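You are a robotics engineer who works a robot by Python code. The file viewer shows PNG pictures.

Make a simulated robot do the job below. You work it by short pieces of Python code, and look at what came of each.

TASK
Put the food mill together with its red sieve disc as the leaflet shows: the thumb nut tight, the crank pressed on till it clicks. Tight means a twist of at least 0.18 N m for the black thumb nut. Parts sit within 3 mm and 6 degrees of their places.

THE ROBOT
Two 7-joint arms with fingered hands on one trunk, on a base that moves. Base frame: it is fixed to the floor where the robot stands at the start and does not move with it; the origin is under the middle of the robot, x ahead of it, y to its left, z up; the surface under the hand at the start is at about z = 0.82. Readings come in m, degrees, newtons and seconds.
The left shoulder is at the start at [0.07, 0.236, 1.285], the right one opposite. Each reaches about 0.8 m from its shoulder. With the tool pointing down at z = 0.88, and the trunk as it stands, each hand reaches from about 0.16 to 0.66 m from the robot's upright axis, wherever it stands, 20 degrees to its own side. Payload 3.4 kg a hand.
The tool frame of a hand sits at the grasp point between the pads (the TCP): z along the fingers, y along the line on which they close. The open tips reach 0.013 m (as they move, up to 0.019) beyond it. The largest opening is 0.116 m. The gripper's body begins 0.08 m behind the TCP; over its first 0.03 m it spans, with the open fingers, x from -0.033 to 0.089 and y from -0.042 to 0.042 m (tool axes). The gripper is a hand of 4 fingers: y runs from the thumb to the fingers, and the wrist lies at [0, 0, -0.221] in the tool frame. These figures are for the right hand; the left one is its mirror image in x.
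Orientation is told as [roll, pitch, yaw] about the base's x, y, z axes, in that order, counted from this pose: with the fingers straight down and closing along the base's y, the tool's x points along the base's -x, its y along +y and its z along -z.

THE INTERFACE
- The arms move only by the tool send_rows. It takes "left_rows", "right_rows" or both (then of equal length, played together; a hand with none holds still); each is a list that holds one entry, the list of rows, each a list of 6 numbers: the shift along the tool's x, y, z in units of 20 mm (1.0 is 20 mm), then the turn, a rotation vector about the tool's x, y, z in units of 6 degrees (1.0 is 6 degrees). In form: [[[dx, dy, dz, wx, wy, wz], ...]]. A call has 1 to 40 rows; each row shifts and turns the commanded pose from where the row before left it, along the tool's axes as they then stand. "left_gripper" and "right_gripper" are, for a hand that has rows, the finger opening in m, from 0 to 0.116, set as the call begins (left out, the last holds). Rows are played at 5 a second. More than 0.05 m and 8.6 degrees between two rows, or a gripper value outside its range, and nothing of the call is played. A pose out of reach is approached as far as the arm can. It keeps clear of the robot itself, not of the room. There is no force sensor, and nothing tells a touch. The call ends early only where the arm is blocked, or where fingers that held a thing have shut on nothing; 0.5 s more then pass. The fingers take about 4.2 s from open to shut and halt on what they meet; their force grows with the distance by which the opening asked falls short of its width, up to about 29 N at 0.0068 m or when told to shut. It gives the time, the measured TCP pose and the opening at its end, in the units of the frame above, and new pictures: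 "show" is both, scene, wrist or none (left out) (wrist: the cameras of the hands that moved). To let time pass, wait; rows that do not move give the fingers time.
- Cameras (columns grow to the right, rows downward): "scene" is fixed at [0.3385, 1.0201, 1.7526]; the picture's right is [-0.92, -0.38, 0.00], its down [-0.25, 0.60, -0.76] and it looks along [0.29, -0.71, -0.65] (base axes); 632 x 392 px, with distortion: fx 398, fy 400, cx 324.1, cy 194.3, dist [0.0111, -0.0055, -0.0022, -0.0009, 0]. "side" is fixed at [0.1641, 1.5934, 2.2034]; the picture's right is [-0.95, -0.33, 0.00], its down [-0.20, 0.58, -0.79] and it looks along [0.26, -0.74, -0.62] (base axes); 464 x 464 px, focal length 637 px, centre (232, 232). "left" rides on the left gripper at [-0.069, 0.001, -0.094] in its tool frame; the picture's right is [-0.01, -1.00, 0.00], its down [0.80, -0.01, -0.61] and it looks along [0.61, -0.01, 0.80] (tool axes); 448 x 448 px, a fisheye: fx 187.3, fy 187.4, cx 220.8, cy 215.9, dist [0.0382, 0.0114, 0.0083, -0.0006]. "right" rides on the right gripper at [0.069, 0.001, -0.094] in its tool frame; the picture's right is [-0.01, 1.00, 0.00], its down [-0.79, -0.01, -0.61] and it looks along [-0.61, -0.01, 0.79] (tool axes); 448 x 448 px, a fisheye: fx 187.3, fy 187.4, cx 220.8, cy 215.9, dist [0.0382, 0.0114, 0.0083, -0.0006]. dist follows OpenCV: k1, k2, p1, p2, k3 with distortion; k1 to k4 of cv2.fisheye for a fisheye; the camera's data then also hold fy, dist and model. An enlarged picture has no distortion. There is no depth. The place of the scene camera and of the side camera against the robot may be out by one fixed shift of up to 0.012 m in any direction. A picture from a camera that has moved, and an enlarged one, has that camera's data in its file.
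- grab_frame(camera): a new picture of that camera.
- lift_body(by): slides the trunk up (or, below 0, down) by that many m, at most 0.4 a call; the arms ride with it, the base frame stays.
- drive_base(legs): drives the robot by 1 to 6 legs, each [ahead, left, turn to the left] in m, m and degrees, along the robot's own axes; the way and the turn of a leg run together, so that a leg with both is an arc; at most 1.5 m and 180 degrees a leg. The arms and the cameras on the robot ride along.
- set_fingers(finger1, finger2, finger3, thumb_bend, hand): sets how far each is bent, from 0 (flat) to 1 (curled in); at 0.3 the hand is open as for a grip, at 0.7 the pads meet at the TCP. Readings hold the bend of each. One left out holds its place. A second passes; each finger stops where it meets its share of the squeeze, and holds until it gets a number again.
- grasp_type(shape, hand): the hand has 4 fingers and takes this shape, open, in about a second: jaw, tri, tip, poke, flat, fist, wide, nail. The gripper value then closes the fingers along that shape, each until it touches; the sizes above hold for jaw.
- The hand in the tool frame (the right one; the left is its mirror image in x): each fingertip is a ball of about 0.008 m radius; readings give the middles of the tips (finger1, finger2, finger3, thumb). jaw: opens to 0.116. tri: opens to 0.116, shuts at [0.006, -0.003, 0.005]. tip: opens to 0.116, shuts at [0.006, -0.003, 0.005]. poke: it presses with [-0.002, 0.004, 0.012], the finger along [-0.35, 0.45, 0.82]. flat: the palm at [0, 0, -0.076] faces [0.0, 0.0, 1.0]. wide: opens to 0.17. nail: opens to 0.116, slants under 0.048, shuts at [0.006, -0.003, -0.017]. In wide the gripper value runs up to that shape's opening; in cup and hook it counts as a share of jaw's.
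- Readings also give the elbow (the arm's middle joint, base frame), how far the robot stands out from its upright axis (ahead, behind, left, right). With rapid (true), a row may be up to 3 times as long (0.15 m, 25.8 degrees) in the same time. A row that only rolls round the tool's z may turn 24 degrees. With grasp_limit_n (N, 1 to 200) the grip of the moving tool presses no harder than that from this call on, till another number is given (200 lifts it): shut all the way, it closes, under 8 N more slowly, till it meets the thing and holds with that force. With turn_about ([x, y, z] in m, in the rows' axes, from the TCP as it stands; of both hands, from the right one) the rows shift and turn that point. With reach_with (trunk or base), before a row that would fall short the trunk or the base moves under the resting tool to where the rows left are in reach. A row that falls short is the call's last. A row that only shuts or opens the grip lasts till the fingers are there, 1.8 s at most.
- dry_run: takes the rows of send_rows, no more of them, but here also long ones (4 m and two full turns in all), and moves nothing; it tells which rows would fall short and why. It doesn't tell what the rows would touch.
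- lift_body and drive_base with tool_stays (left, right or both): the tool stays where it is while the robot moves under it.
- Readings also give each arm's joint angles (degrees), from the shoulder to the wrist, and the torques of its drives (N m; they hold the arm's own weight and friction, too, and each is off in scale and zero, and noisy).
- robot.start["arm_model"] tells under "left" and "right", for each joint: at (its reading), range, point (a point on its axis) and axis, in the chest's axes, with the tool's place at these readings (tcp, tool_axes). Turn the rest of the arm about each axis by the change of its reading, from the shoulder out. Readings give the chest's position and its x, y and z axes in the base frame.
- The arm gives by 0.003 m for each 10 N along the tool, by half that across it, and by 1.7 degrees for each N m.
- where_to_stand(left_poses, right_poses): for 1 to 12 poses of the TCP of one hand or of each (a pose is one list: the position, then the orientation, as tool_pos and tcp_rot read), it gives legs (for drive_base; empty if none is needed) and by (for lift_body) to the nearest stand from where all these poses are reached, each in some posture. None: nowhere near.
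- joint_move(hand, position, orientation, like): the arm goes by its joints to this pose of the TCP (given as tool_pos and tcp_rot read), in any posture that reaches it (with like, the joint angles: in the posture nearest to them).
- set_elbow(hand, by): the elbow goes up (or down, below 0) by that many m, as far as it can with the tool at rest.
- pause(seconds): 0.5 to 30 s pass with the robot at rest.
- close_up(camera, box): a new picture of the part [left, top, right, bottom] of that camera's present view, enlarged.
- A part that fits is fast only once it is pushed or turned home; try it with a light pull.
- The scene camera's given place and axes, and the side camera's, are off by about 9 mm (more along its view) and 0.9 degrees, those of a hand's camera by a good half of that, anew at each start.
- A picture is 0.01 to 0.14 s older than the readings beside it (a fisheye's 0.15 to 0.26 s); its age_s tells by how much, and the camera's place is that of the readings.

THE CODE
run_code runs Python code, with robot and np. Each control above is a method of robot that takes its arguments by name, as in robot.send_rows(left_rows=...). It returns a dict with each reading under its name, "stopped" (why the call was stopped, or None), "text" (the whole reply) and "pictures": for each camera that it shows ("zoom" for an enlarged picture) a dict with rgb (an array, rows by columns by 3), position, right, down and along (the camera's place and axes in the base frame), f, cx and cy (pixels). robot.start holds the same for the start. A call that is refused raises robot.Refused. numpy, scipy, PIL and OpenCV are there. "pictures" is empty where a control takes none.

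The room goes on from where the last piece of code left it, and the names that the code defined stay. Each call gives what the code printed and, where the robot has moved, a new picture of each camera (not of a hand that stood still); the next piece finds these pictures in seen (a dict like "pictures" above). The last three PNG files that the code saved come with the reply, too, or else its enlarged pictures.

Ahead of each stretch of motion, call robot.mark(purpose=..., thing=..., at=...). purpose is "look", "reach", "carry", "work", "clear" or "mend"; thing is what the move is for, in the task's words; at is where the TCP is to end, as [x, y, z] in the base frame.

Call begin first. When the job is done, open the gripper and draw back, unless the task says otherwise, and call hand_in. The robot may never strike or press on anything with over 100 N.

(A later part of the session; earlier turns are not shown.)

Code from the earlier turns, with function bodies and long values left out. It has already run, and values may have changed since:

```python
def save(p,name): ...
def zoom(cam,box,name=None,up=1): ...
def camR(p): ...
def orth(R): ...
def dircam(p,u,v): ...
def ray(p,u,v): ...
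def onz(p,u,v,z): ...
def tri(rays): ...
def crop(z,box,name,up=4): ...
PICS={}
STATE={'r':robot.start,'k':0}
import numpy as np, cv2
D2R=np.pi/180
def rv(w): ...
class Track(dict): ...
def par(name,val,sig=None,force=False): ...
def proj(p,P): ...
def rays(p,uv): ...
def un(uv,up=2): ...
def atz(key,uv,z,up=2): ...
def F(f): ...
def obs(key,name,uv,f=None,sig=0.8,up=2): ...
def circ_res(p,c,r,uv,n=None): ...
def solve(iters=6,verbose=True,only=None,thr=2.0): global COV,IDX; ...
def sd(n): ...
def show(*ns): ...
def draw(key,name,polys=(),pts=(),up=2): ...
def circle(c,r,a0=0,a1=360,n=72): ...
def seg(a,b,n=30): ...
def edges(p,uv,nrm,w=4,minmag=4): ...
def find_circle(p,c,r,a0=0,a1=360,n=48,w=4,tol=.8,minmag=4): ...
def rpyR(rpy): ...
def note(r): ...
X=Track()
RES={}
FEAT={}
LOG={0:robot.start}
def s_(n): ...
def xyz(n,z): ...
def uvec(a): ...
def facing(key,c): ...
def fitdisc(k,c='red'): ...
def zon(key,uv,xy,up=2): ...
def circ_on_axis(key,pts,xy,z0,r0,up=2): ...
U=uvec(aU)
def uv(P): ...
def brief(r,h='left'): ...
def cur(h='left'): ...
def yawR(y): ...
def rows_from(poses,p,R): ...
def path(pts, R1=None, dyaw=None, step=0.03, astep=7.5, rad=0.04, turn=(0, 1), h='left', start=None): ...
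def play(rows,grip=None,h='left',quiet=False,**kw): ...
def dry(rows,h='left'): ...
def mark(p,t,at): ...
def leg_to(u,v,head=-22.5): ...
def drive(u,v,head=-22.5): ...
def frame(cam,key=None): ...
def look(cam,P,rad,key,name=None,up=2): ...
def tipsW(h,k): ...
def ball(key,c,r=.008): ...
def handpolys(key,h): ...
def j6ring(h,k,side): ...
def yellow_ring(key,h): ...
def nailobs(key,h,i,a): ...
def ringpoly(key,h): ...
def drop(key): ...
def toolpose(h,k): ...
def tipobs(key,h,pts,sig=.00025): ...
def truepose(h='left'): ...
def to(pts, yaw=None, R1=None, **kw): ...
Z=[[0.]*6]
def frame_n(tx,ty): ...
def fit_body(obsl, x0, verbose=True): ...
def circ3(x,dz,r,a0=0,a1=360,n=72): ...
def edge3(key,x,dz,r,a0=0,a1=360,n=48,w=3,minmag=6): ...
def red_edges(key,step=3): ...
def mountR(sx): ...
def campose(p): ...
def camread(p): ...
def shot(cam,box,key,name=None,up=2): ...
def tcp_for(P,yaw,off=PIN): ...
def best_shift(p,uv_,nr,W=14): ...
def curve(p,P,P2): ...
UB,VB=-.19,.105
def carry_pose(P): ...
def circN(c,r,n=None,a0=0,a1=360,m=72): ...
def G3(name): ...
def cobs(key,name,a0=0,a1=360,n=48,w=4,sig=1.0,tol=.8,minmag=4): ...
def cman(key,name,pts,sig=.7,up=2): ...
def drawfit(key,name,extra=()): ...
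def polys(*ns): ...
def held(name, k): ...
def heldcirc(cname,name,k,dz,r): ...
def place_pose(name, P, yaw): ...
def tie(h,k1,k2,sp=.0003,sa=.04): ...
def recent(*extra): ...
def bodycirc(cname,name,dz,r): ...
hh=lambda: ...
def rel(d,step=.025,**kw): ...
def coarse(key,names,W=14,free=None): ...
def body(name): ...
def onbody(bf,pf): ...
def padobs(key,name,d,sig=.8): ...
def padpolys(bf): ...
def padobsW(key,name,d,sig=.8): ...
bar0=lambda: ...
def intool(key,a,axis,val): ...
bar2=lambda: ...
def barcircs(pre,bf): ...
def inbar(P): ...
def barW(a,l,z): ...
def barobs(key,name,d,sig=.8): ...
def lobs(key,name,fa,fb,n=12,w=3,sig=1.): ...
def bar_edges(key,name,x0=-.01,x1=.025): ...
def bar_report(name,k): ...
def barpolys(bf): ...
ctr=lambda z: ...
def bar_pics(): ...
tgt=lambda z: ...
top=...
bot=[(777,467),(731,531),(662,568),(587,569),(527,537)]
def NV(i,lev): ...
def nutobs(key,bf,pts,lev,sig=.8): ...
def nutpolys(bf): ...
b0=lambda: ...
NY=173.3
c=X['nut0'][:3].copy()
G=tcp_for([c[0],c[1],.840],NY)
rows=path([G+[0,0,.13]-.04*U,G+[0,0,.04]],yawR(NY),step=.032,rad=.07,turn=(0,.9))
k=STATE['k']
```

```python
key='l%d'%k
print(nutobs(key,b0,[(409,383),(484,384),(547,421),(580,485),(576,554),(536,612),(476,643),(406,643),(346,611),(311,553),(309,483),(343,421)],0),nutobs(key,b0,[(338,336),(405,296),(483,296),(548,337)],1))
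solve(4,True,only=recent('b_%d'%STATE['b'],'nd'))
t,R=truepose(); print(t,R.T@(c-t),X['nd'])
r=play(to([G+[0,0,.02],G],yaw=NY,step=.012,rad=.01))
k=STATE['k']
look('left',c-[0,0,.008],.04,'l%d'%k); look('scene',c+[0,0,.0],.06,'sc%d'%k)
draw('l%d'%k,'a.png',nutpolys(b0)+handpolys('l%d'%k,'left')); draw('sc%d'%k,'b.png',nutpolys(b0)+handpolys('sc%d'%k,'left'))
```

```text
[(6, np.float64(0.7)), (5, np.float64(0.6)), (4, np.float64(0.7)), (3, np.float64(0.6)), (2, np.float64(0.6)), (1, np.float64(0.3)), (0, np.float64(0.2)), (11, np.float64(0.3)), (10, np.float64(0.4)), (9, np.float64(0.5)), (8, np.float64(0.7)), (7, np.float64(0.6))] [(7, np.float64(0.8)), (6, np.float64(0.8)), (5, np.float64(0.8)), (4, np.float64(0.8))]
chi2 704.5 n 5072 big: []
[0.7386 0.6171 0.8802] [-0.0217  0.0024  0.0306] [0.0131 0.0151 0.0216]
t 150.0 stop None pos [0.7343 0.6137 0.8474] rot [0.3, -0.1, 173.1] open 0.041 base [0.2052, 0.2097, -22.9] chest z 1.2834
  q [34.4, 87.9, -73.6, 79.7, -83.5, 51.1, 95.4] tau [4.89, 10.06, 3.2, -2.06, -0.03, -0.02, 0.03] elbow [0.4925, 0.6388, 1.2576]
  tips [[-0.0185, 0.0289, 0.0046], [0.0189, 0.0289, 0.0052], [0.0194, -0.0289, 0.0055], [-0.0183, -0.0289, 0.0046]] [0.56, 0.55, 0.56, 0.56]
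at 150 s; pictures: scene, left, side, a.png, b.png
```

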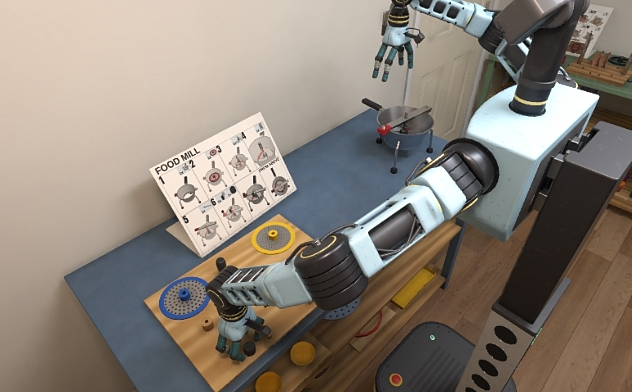

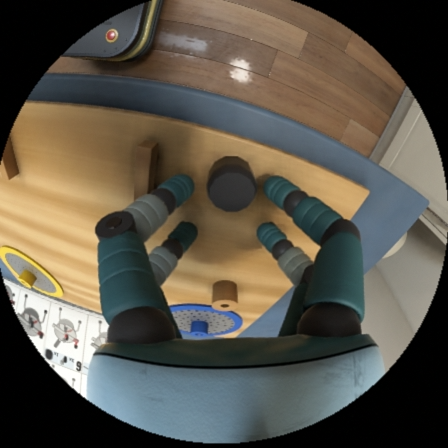

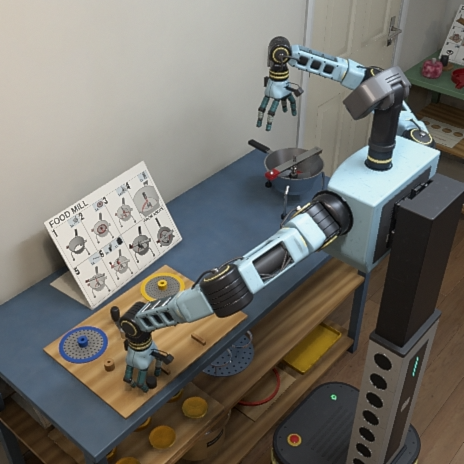

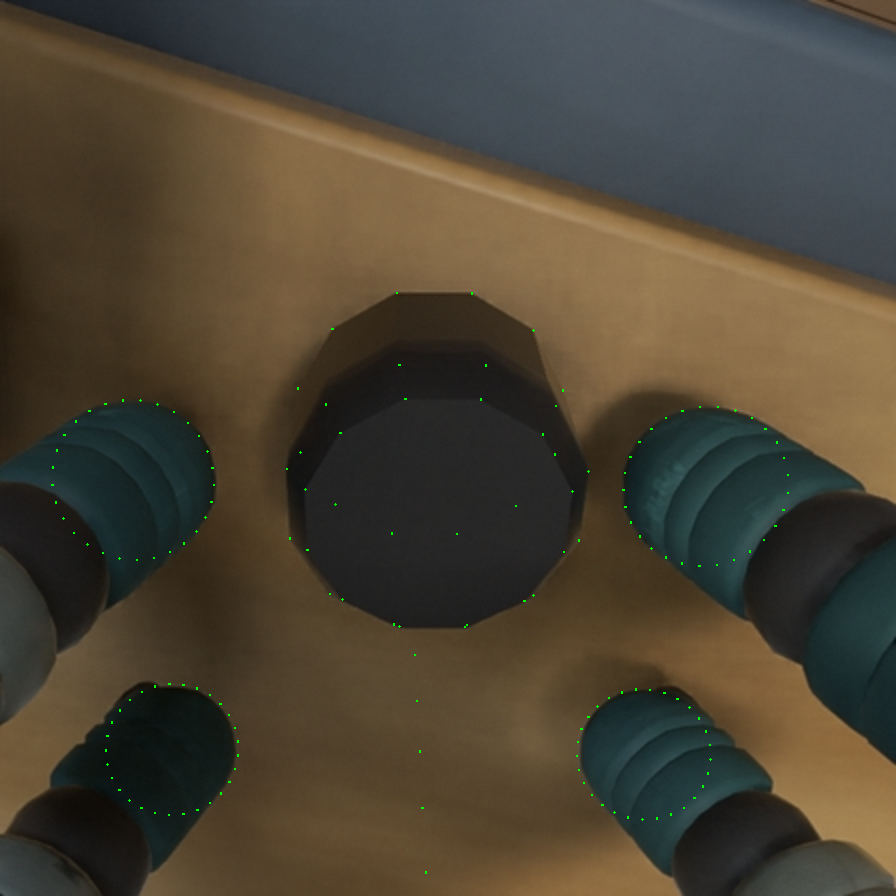

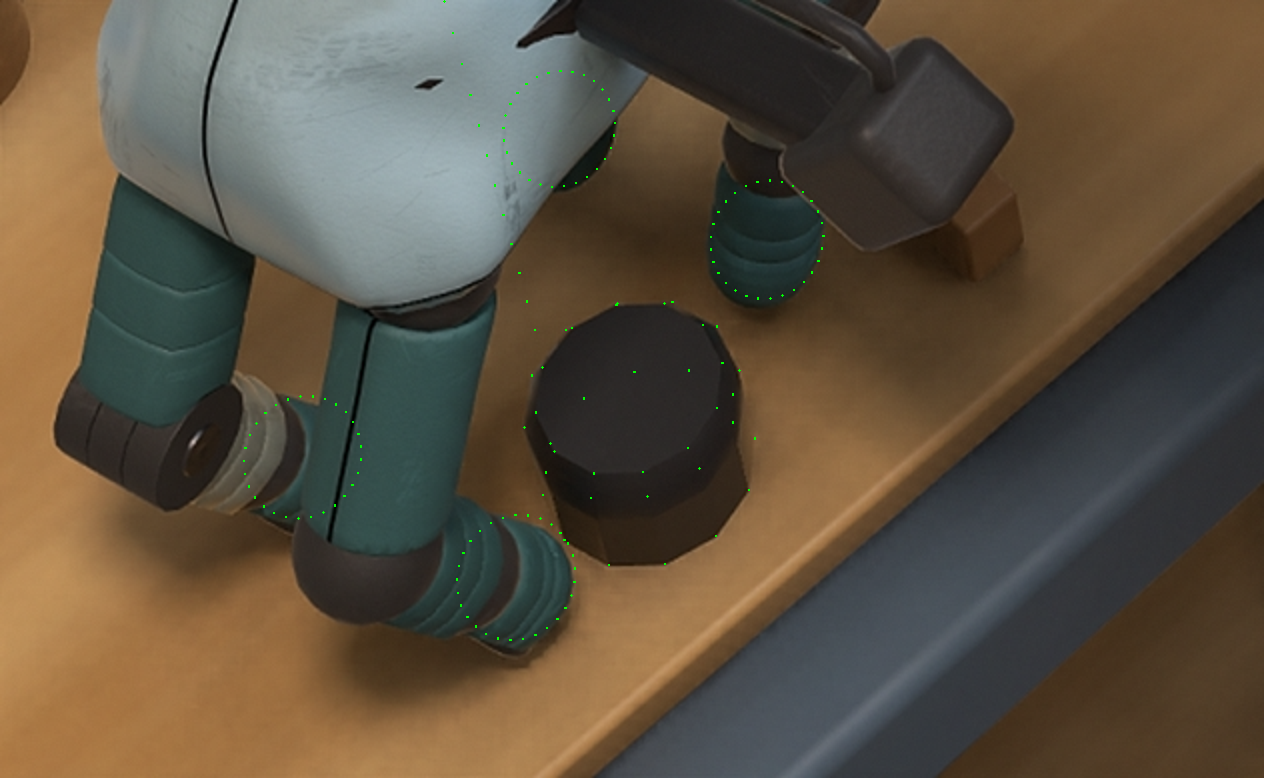

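```python
key='l%d'%k
print(nutobs(key,b0,[(405,399),(482,400),(543,434),(573,491),(564,553),(524,602),(465,628),(399,627),(342,600),(307,550),(305,489),(341,433)],0),nutobs(key,b0,[(332,329),(397,292),(473,293),(534,330)],1))
solve(4,True,only=recent('b_%d'%STATE['b']))
t,R=truepose(); print(t,R.T@(c-t))
r=play(to([G],yaw=NY)+Z*6,grip=0,grasp_limit_n=16)
k=STATE['k']
look('left',c-[0,0,.008],.03,'l%d'%k); look('scene',c+[0,0,.0],.05,'sc%d'%k)
draw('l%d'%k,'a.png',nutpolys(b0)+handpolys('l%d'%k,'left')); draw('sc%d'%k,'b.png',nutpolys(b0)+handpolys('sc%d'%k,'left'))
```

```text
[(6, np.float64(0.0)), (5, np.float64(0.1)), (4, np.float64(0.0)), (3, np.float64(0.1)), (2, np.float64(0.1)), (1, np.float64(0.1)), (0, np.float64(0.1)), (11, np.float64(0.1)), (10, np.float64(0.1)), (9, np.float64(0.0)), (8, np.float64(0.0)), (7, np.float64(0.1))] [(7, np.float64(0.1)), (6, np.float64(0.1)), (5, np.float64(0.1)), (4, np.float64(0.1))]
chi2 708.1 n 5110 big: []
[0.7347 0.6136 0.8471] [-0.0183 -0.0015 -0.0026]
t 151.9 stop None pos [0.7357 0.6151 0.8467] rot [0.1, 0.3, 173.7] open 0.0174 base [0.2052, 0.2096, -22.9] chest z 1.2834
  q [34.2, 88.0, -73.8, 79.8, -83.8, 50.4, 96.1] tau [5.17, 10.36, 3.09, -1.94, 0.05, 0.0, -0.02] elbow [0.4925, 0.6388, 1.2576]
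  tips [[-0.019, 0.0188, 0.0037], [0.019, 0.0062, 0.004], [0.0185, -0.0056, 0.0045], [-0.0173, -0.0216, 0.0044]] [0.62, 0.71, 0.71, 0.6]
at 152 s; pictures: scene, left, side, a.png, b.png
```

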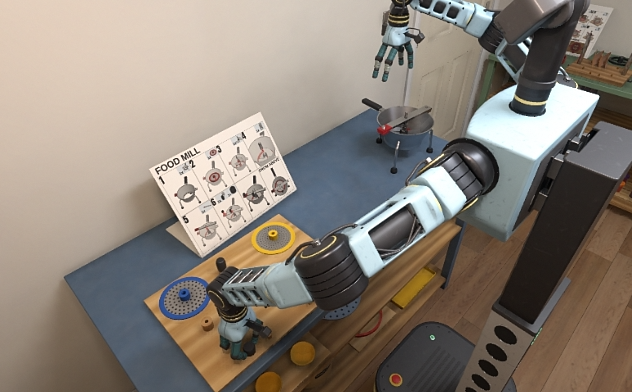

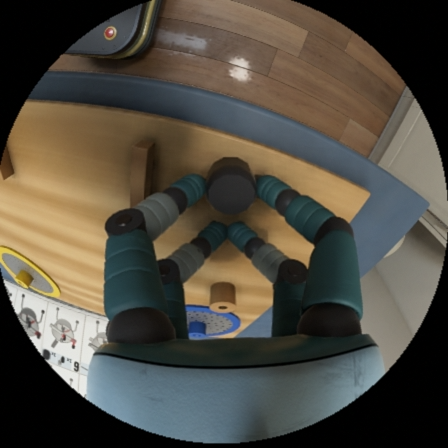

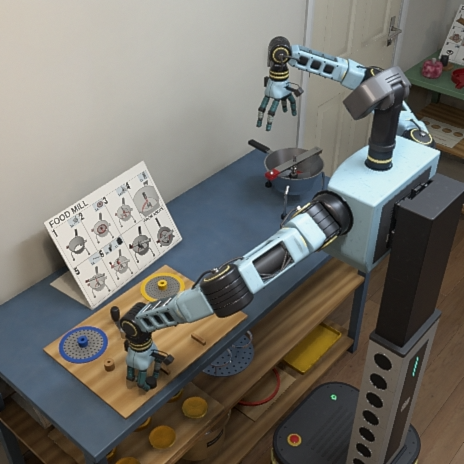

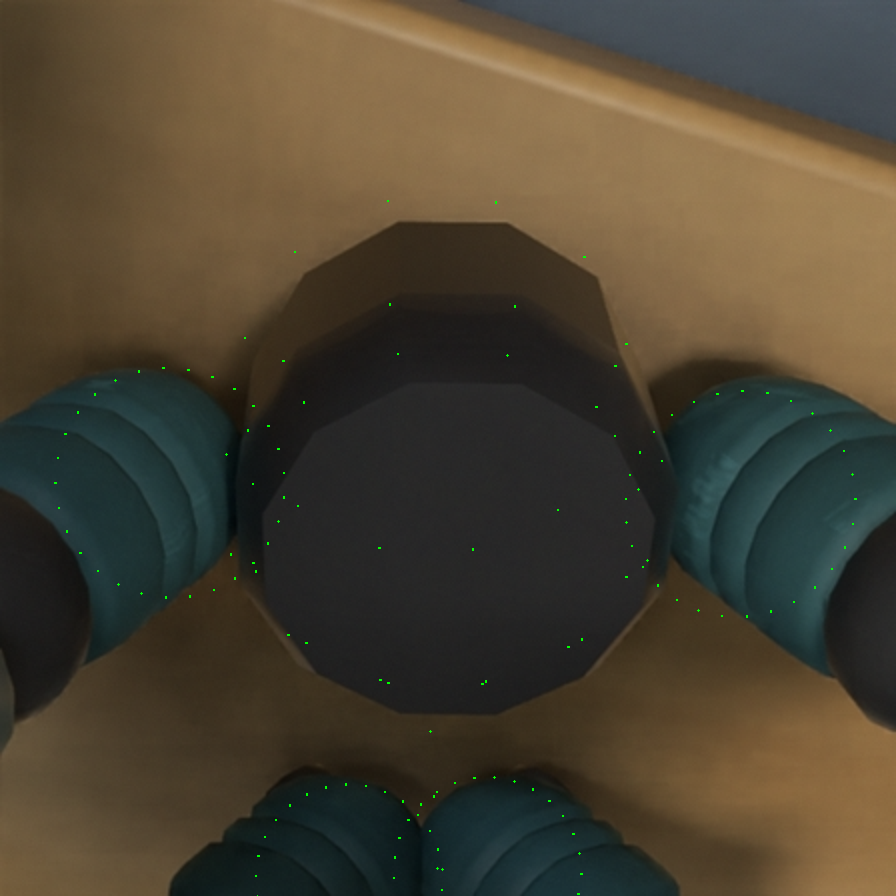

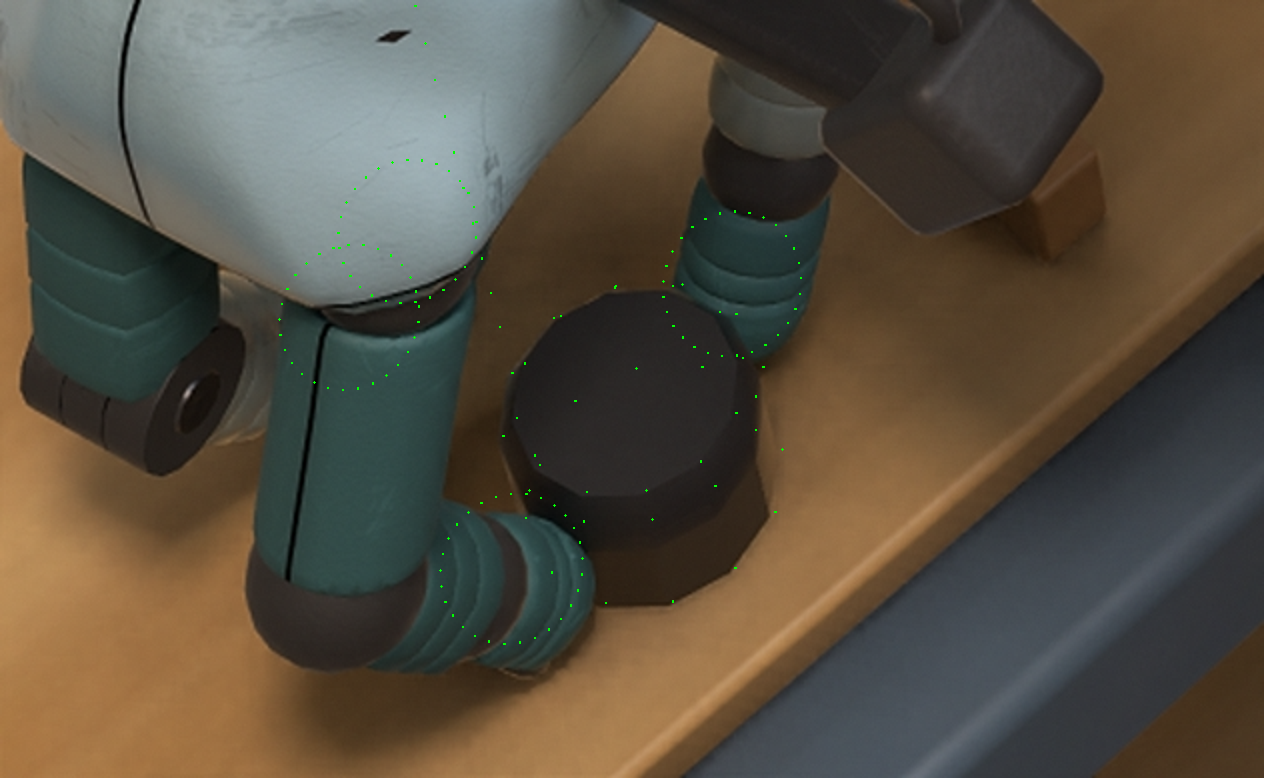

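```python
UB=-.16
S=FEAT['stud']()
GP=tcp_for([S[0],S[1],S[2]+.013],NY)
mark('carry','thumb nut',GP)
t,R=cur(); P=carry_pose(GP+[0,0,.05]); print(P)
rows=path([t+[0,0,.07],P],yawR(NY),step=.03,rad=.06)
r=play(rows)
k=STATE['k']
shot('left',[195,145,270,220],'lz%d'%k,'a.png')
```

```text
[0.8244 0.1545 1.0657]
t 157.7 stop None pos [0.8241 0.1529 1.0602] rot [-0.5, -0.4, 173.2] open 0.0173 base [0.2052, 0.2096, -22.9] chest z 1.2861
  q [75.6, 25.5, -63.8, 63.6, -111.0, 101.7, 139.4] tau [16.55, -0.17, 3.41, 1.22, 0.07, 0.01, -0.05] elbow [0.6326, 0.3868, 1.2336]
  tips [[-0.0189, 0.0176, 0.0034], [0.019, 0.006, 0.0039], [0.0193, -0.0051, 0.0044], [-0.0181, -0.0202, 0.0035]] [0.63, 0.71, 0.72, 0.6]
at 158 s; pictures: scene, left, side, a.png
```

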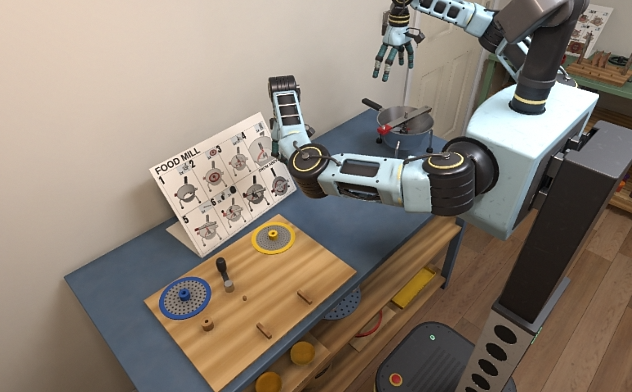

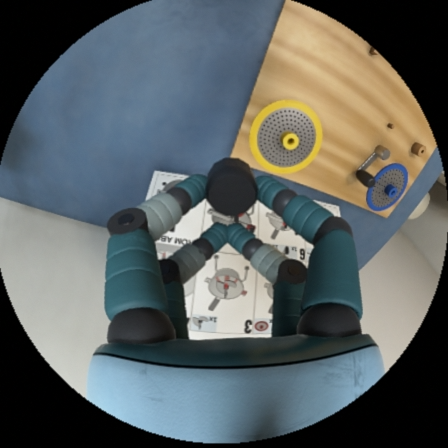

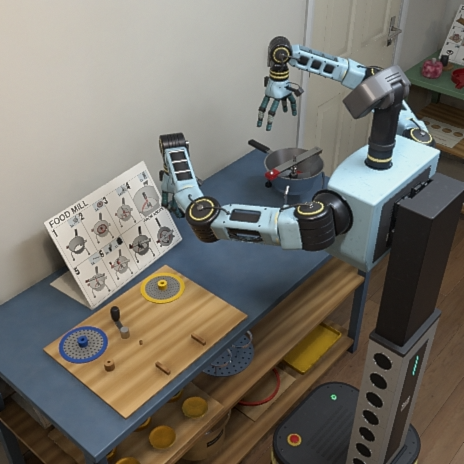

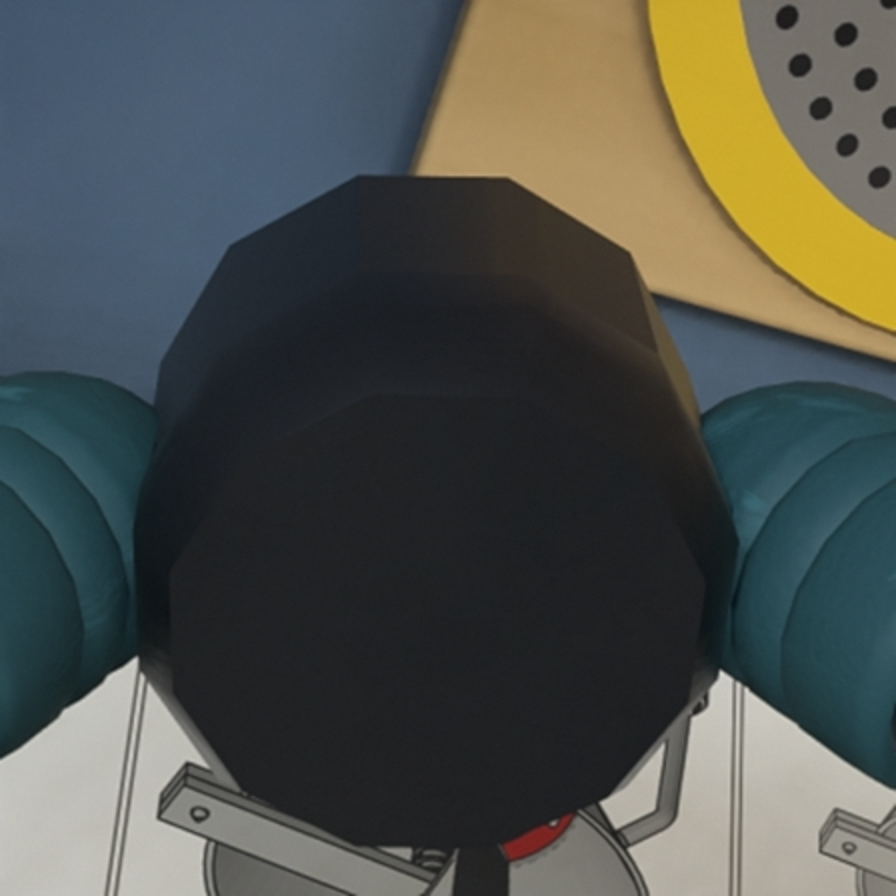

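```python
r=drive(UB,VB)
k=STATE['k']
shot('left',[195,145,270,220],'lz%d'%k); shot('left',[120,60,300,240],'l%d'%k,'a.png'); look('scene',S+[0,0,.03],.055,'sc%d'%k,'b.png'); look('right',S+[0,0,.03],.06,'rz%d'%k,'c.png')
```

```text
leg [-0.0014 -0.4322  0.    ] uv [-0.1598  0.1049]
t 160.6 stop None pos [ 0.6549 -0.2373  1.0606] rot [-0.3, -0.2, 173.7] open 0.0173 base [0.0357, -0.1878, -22.5] chest z 1.2863
  q [75.6, 25.6, -63.8, 63.9, -110.9, 101.8, 139.5] tau [16.59, -0.82, 3.31, 1.55, 0.07, 0.03, 0.02] elbow [0.4621, -0.006, 1.2333]
  tips [[-0.0189, 0.0176, 0.0034], [0.019, 0.006, 0.0039], [0.0193, -0.0051, 0.0044], [-0.0181, -0.0202, 0.0035]] [0.63, 0.71, 0.72, 0.6]
at 161 s; pictures: scene, right, left, side, a.png, b.png, c.png
```

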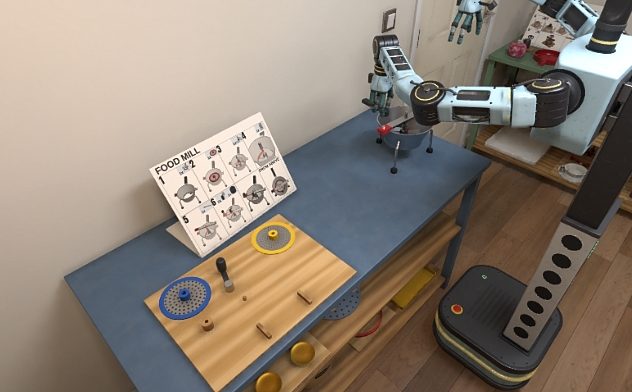

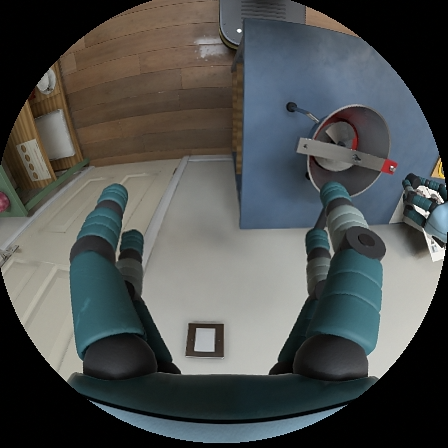

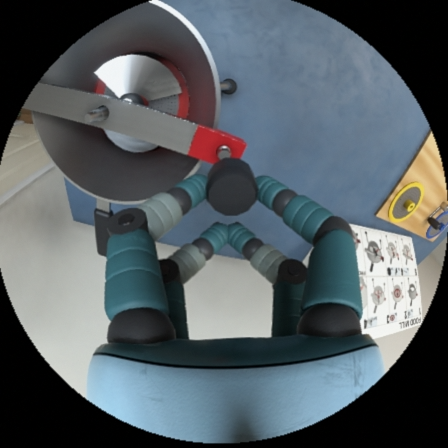

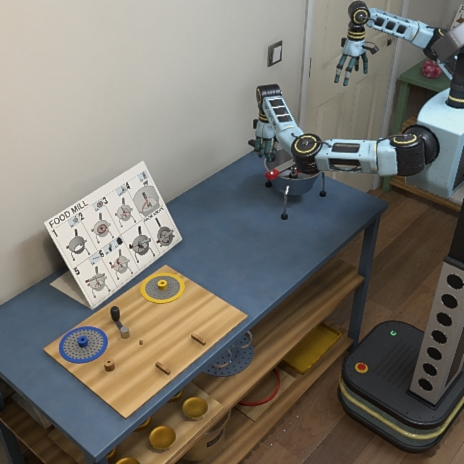

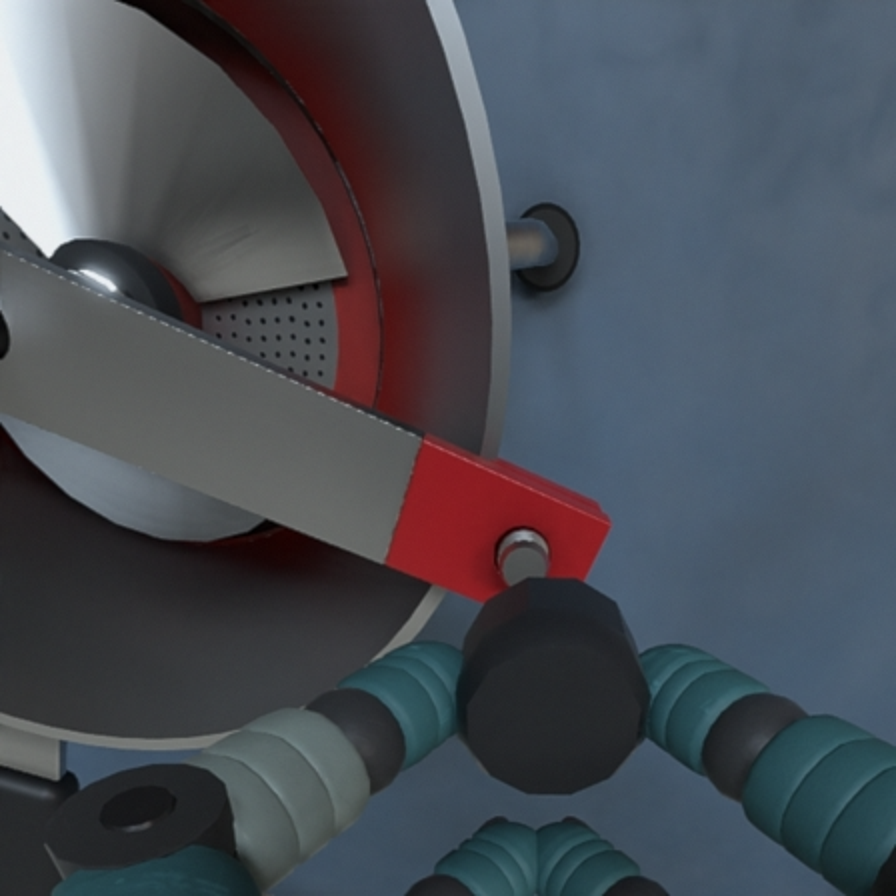

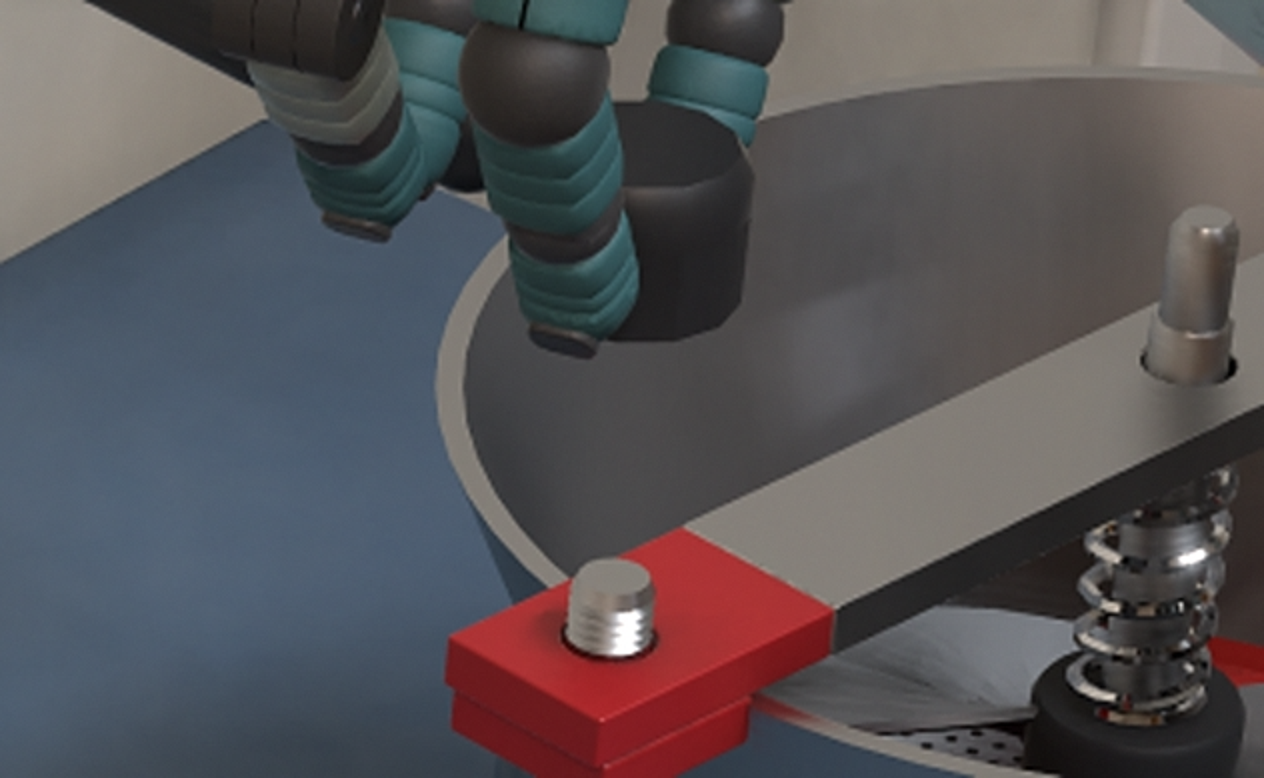

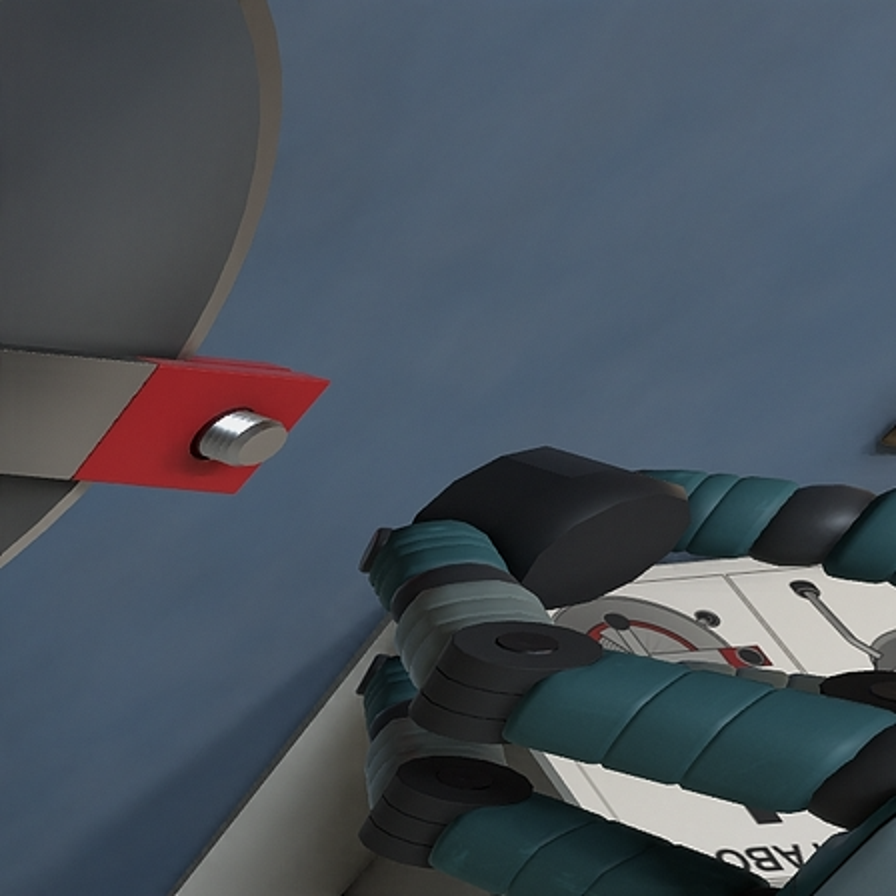

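```python
par('hn',[-.0185,-.0013,-.003,0,0,15*D2R],[.004,.004,.004,.1,.1,.1])
k1=k-1
print(nutobs('lz%d'%k1,lambda:held('hn',k1),[(371,395),(527,398),(705,581),(691,700),(616,793),(495,847),(360,844),(243,788),(174,689),(170,571),(240,460),(650,468)],0),nutobs('lz%d'%k1,lambda:held('hn',k1),[(231,245),(358,176),(508,178),(629,251),(161,360)],1))
solve(5,True,only=['hn']); print(X['hn'])
shot('right',[300,100,400,205],'r%d'%k); shot('left',[30,0,250,220],'lw%d'%k)
print([cobs('r%d'%k,n,w=4) for n in('rimo','rimi')],[cobs('lw%d'%k,n,w=3) for n in('rimo','rimi')])
solve(4,True,only=recent('b_%d'%STATE['b']))
def hb_(k): return lambda:held('hn',k)
for kk,f in (('l%d'%k,'a.png'),('sc%d'%k,'b.png'),('rz%d'%k,'c.png')): draw(kk,f,nutpolys(hb_(k))+polys('c_stud','rimo','rimi'))
```

```text
[(1, np.float64(1.6)), (0, np.float64(1.7)), (10, np.float64(2.0)), (9, np.float64(2.2)), (8, np.float64(2.2)), (7, np.float64(2.3)), (6, np.float64(2.2)), (5, np.float64(2.0)), (4, np.float64(1.8)), (3, np.float64(1.7)), (2, np.float64(1.6)), (11, np.float64(1.8))] [(2, np.float64(1.1)), (1, np.float64(1.1)), (0, np.float64(1.2)), (11, np.float64(1.3)), (3, np.float64(1.1))]
chi2 796.8 n 5168 big: [(('lz67', 'nv0_8'), 3.0), (('lz67', 'nv0_7'), 2.5)]
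[-0.0188 -0.0012 -0.007   0.0099 -0.009   0.2626]
[18, 28] [12, 12]
chi2 935.0 n 5238 big: [(('lz67', 'nv0_8'), 3.0), (('lz67', 'nv0_7'), 2.5), (('r68', 'rimo'), 2.0)]
at 161 s; pictures: a.png, b.png, c.png
```

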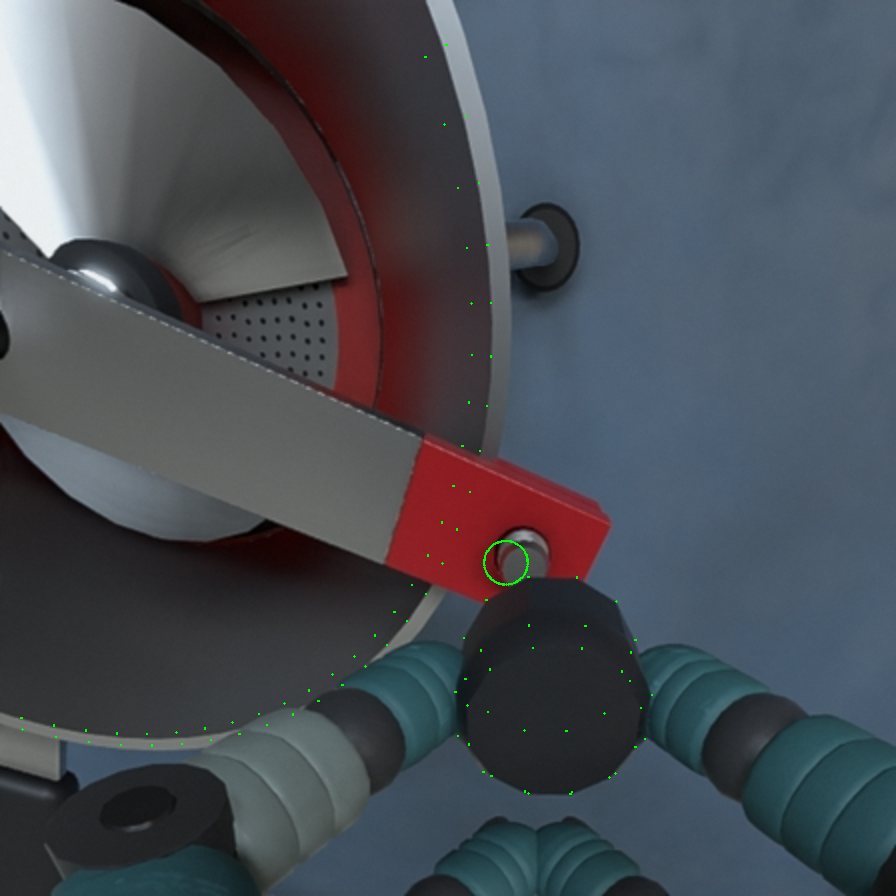

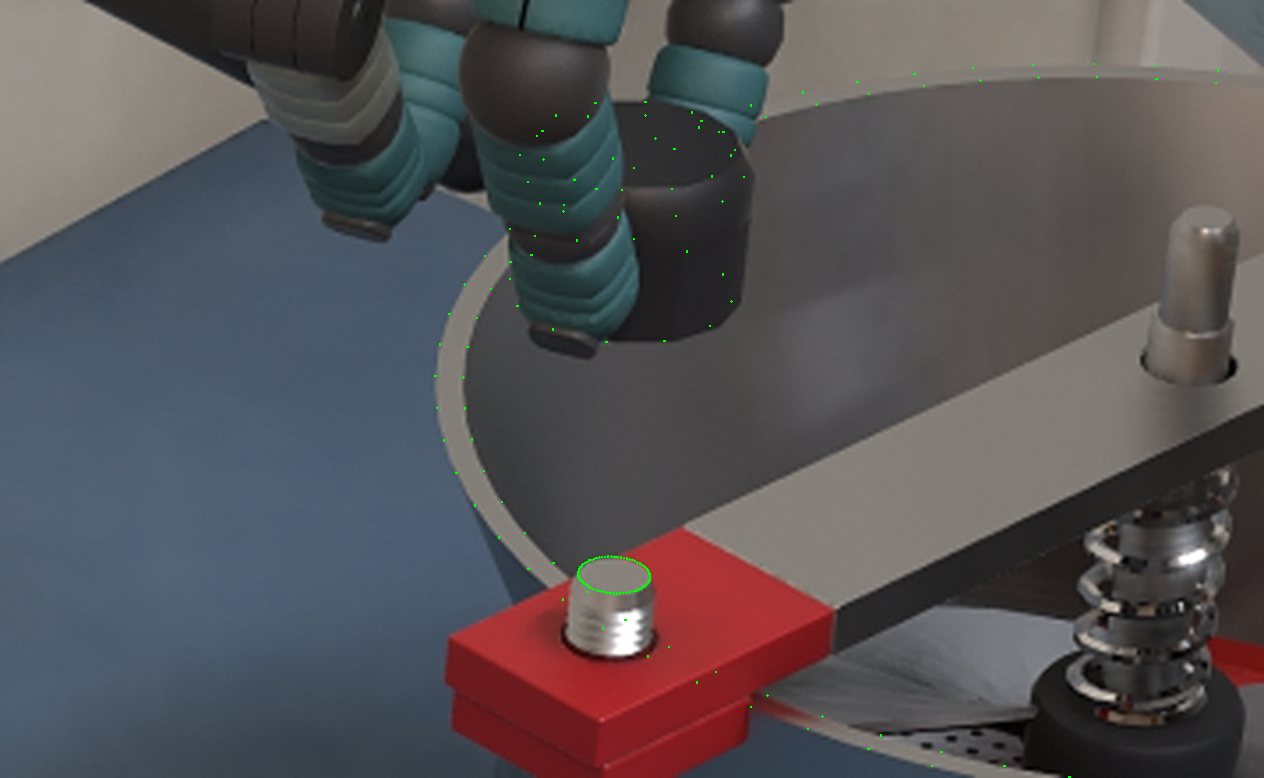

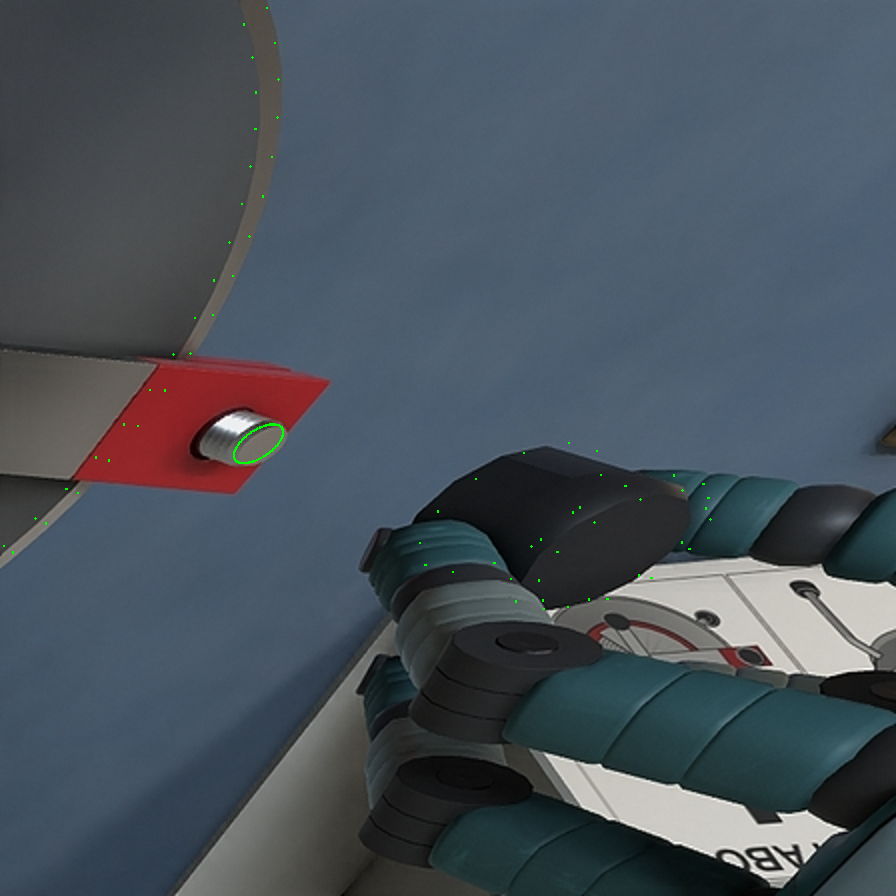

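```python
drop('lw%d'%k); drop('r%d'%k)
for i in (5,6,7,8): RES.pop(('lz%d'%k1,'nv0_%d'%i),None)
obs('l%d'%k,'stud',(524,565),FEAT['stud'],.6)
solve(4,True,only=recent('b_%d'%STATE['b'],'hn'))
print([cobs('r%d'%k,n,w=2) for n in('rimo','rimi')],[cobs('lw%d'%k,n,w=2) for n in('rimo','rimi')],cobs('rz%d'%k,'c_stud',w=1.5),[cobs('l%d'%k,n,w=2,n=96) for n in('rimo','rimi')])
print(nutobs('sc%d'%k,hb_(k),[(741,302),(720,327),(674,341),(617,342)],1,1.),nutobs('rz%d'%k,hb_(k),[(546,446),(502,457),(451,483)],1,1.))
solve(4,True,only=recent('b_%d'%STATE['b'],'hn')); print(X['hn'],X['n_left_%d'%k],X['b_%d'%STATE['b']])
for kk,f in (('l%d'%k,'a.png'),('sc%d'%k,'b.png'),('rz%d'%k,'c.png')): draw(kk,f,nutpolys(hb_(k))+polys('c_stud','rimo','rimi'))
print(held('hn',k),S)
```

```text
chi2 745.7 n 5162 big: []
[16, 24] [14, 26] 14 [23, 27]
[(1, np.float64(0.9)), (0, np.float64(1.0)), (11, np.float64(0.9)), (10, np.float64(0.9))] [(0, np.float64(1.0)), (1, np.float64(1.3)), (2, np.float64(1.3))]
chi2 834.4 n 5320 big: []
[-0.0185 -0.0012 -0.0066  0.0084 -0.0108  0.2672] [ 0.001  -0.0002 -0.0014 -0.0029  0.0024 -0.0032] [-0.0003 -0.0009 -0.0041]
(array([ 0.6372, -0.2376,  1.0659]), array([[-0.9269, -0.3751,  0.0136],
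       [ 0.3749, -0.927 , -0.0135],
       [ 0.0177, -0.0074,  0.9998]])) [ 0.636  -0.2409  0.9977]
at 161 s; pictures: a.png, b.png, c.png
```

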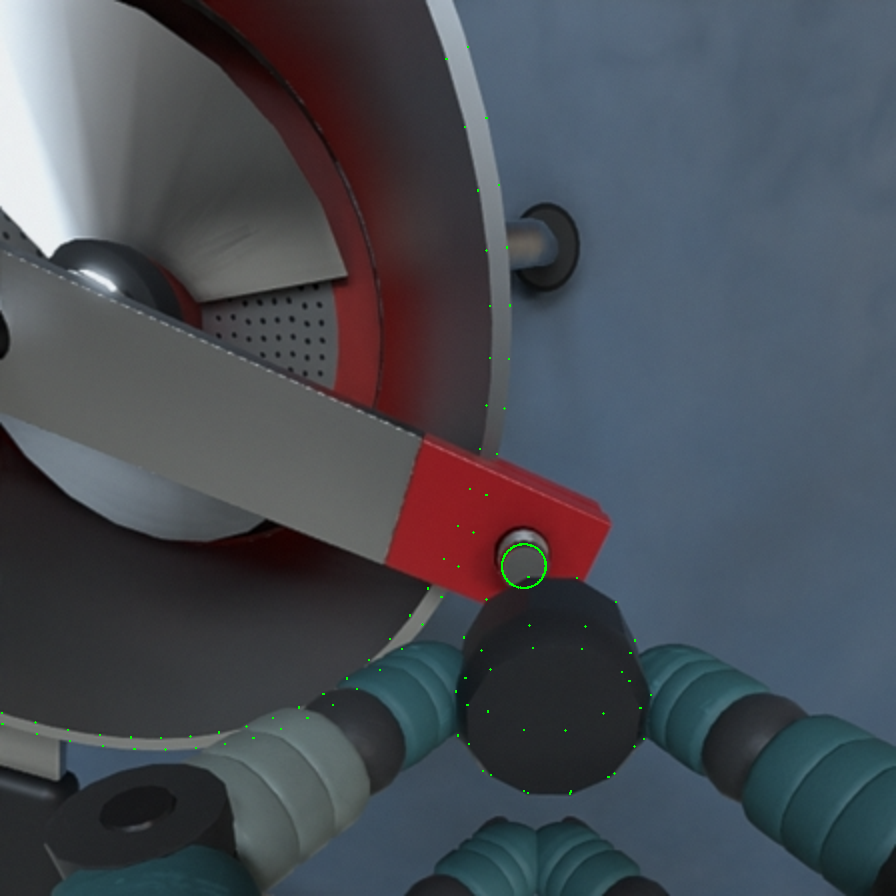

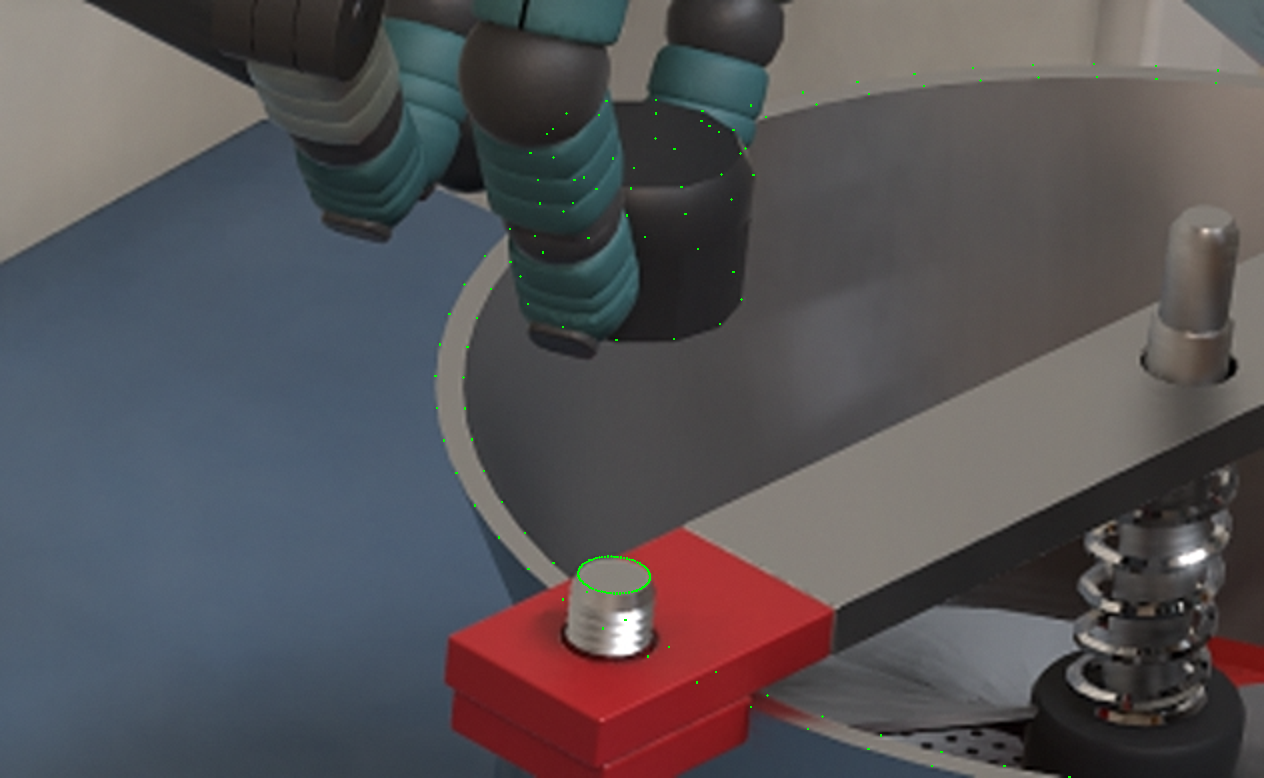

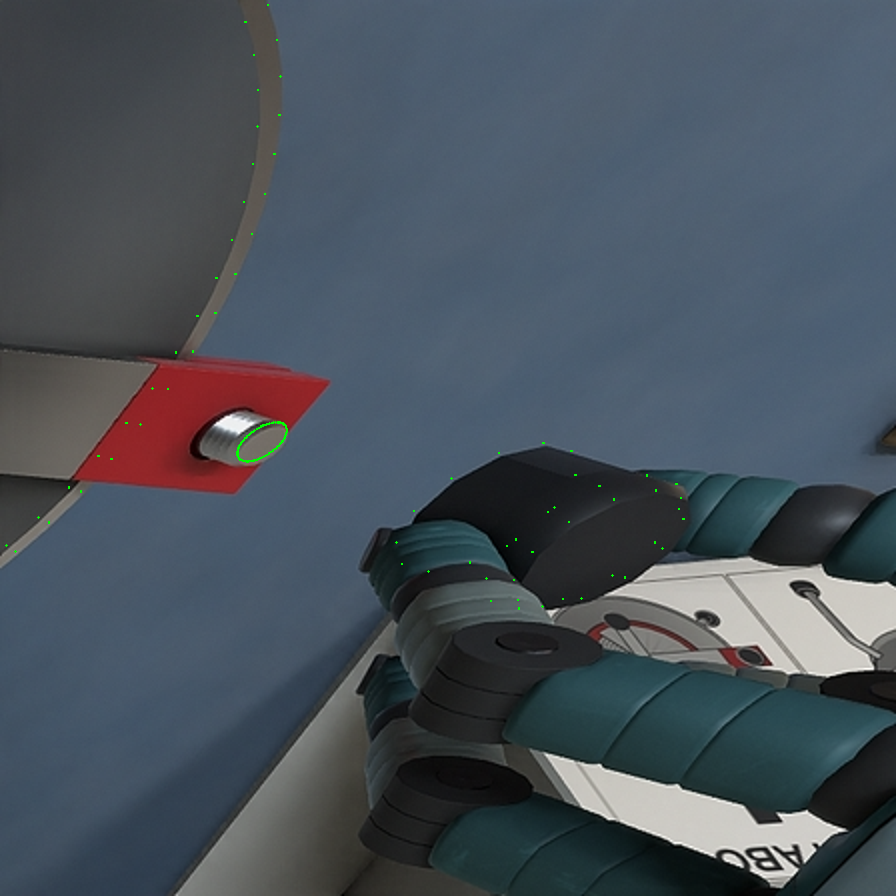

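```python
HN=X['nd'][2]
P,R1=place_pose('hn',S+[0,0,HN+.003],195-15.3); print(P)
r=play(to([P+[0,0,.012],P],R1=R1,step=.012,rad=.008,turn=(0,.8)))
def nut_pics(fit=True):
    k=STATE['k']; shot('left',[195,145,270,220],'lz%d'%k); shot('left',[120,60,300,240],'l%d'%k); shot('left',[30,0,250,240],'lw%d'%k); look('scene',S+[0,0,.005],.035,'sc%d'%k); look('right',S+[0,0,.005],.035,'rz%d'%k); shot('right',[300,100,400,205],'r%d'%k); tie('right',k-1,k)
    for kk,f in (('l%d'%k,'a.png'),('sc%d'%k,'b.png'),('rz%d'%k,'c.png')): draw(kk,f,nutpolys(hb_(k))+polys('c_stud','rimo','rimi'))
    return k
k=nut_pics(); print(held('hn',k))
```

```text
[ 0.6543 -0.2373  1.0159]
t 162.0 stop None pos [ 0.6539 -0.2361  1.0172] rot [0.3, 0.6, -164.6] open 0.0173 base [0.0358, -0.1879, -22.5] chest z 1.2859
  q [70.1, 26.9, -63.2, 65.7, -114.0, 97.2, 161.0] tau [16.13, -0.1, 3.35, 1.55, 0.07, 0.08, -0.04] elbow [0.4554, 0.0011, 1.2098]
  tips [[-0.0189, 0.0176, 0.0034], [0.019, 0.006, 0.0039], [0.0193, -0.0051, 0.0044], [-0.0181, -0.0202, 0.0035]] [0.63, 0.71, 0.72, 0.6]
(array([ 0.6351, -0.2432,  1.0236]), array([[-1.    , -0.0025,  0.0003],
       [ 0.0025, -1.    , -0.0045],
       [ 0.0003, -0.0045,  1.    ]]))
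at 162 s; pictures: scene, left, side, a.png, b.png, c.png
```

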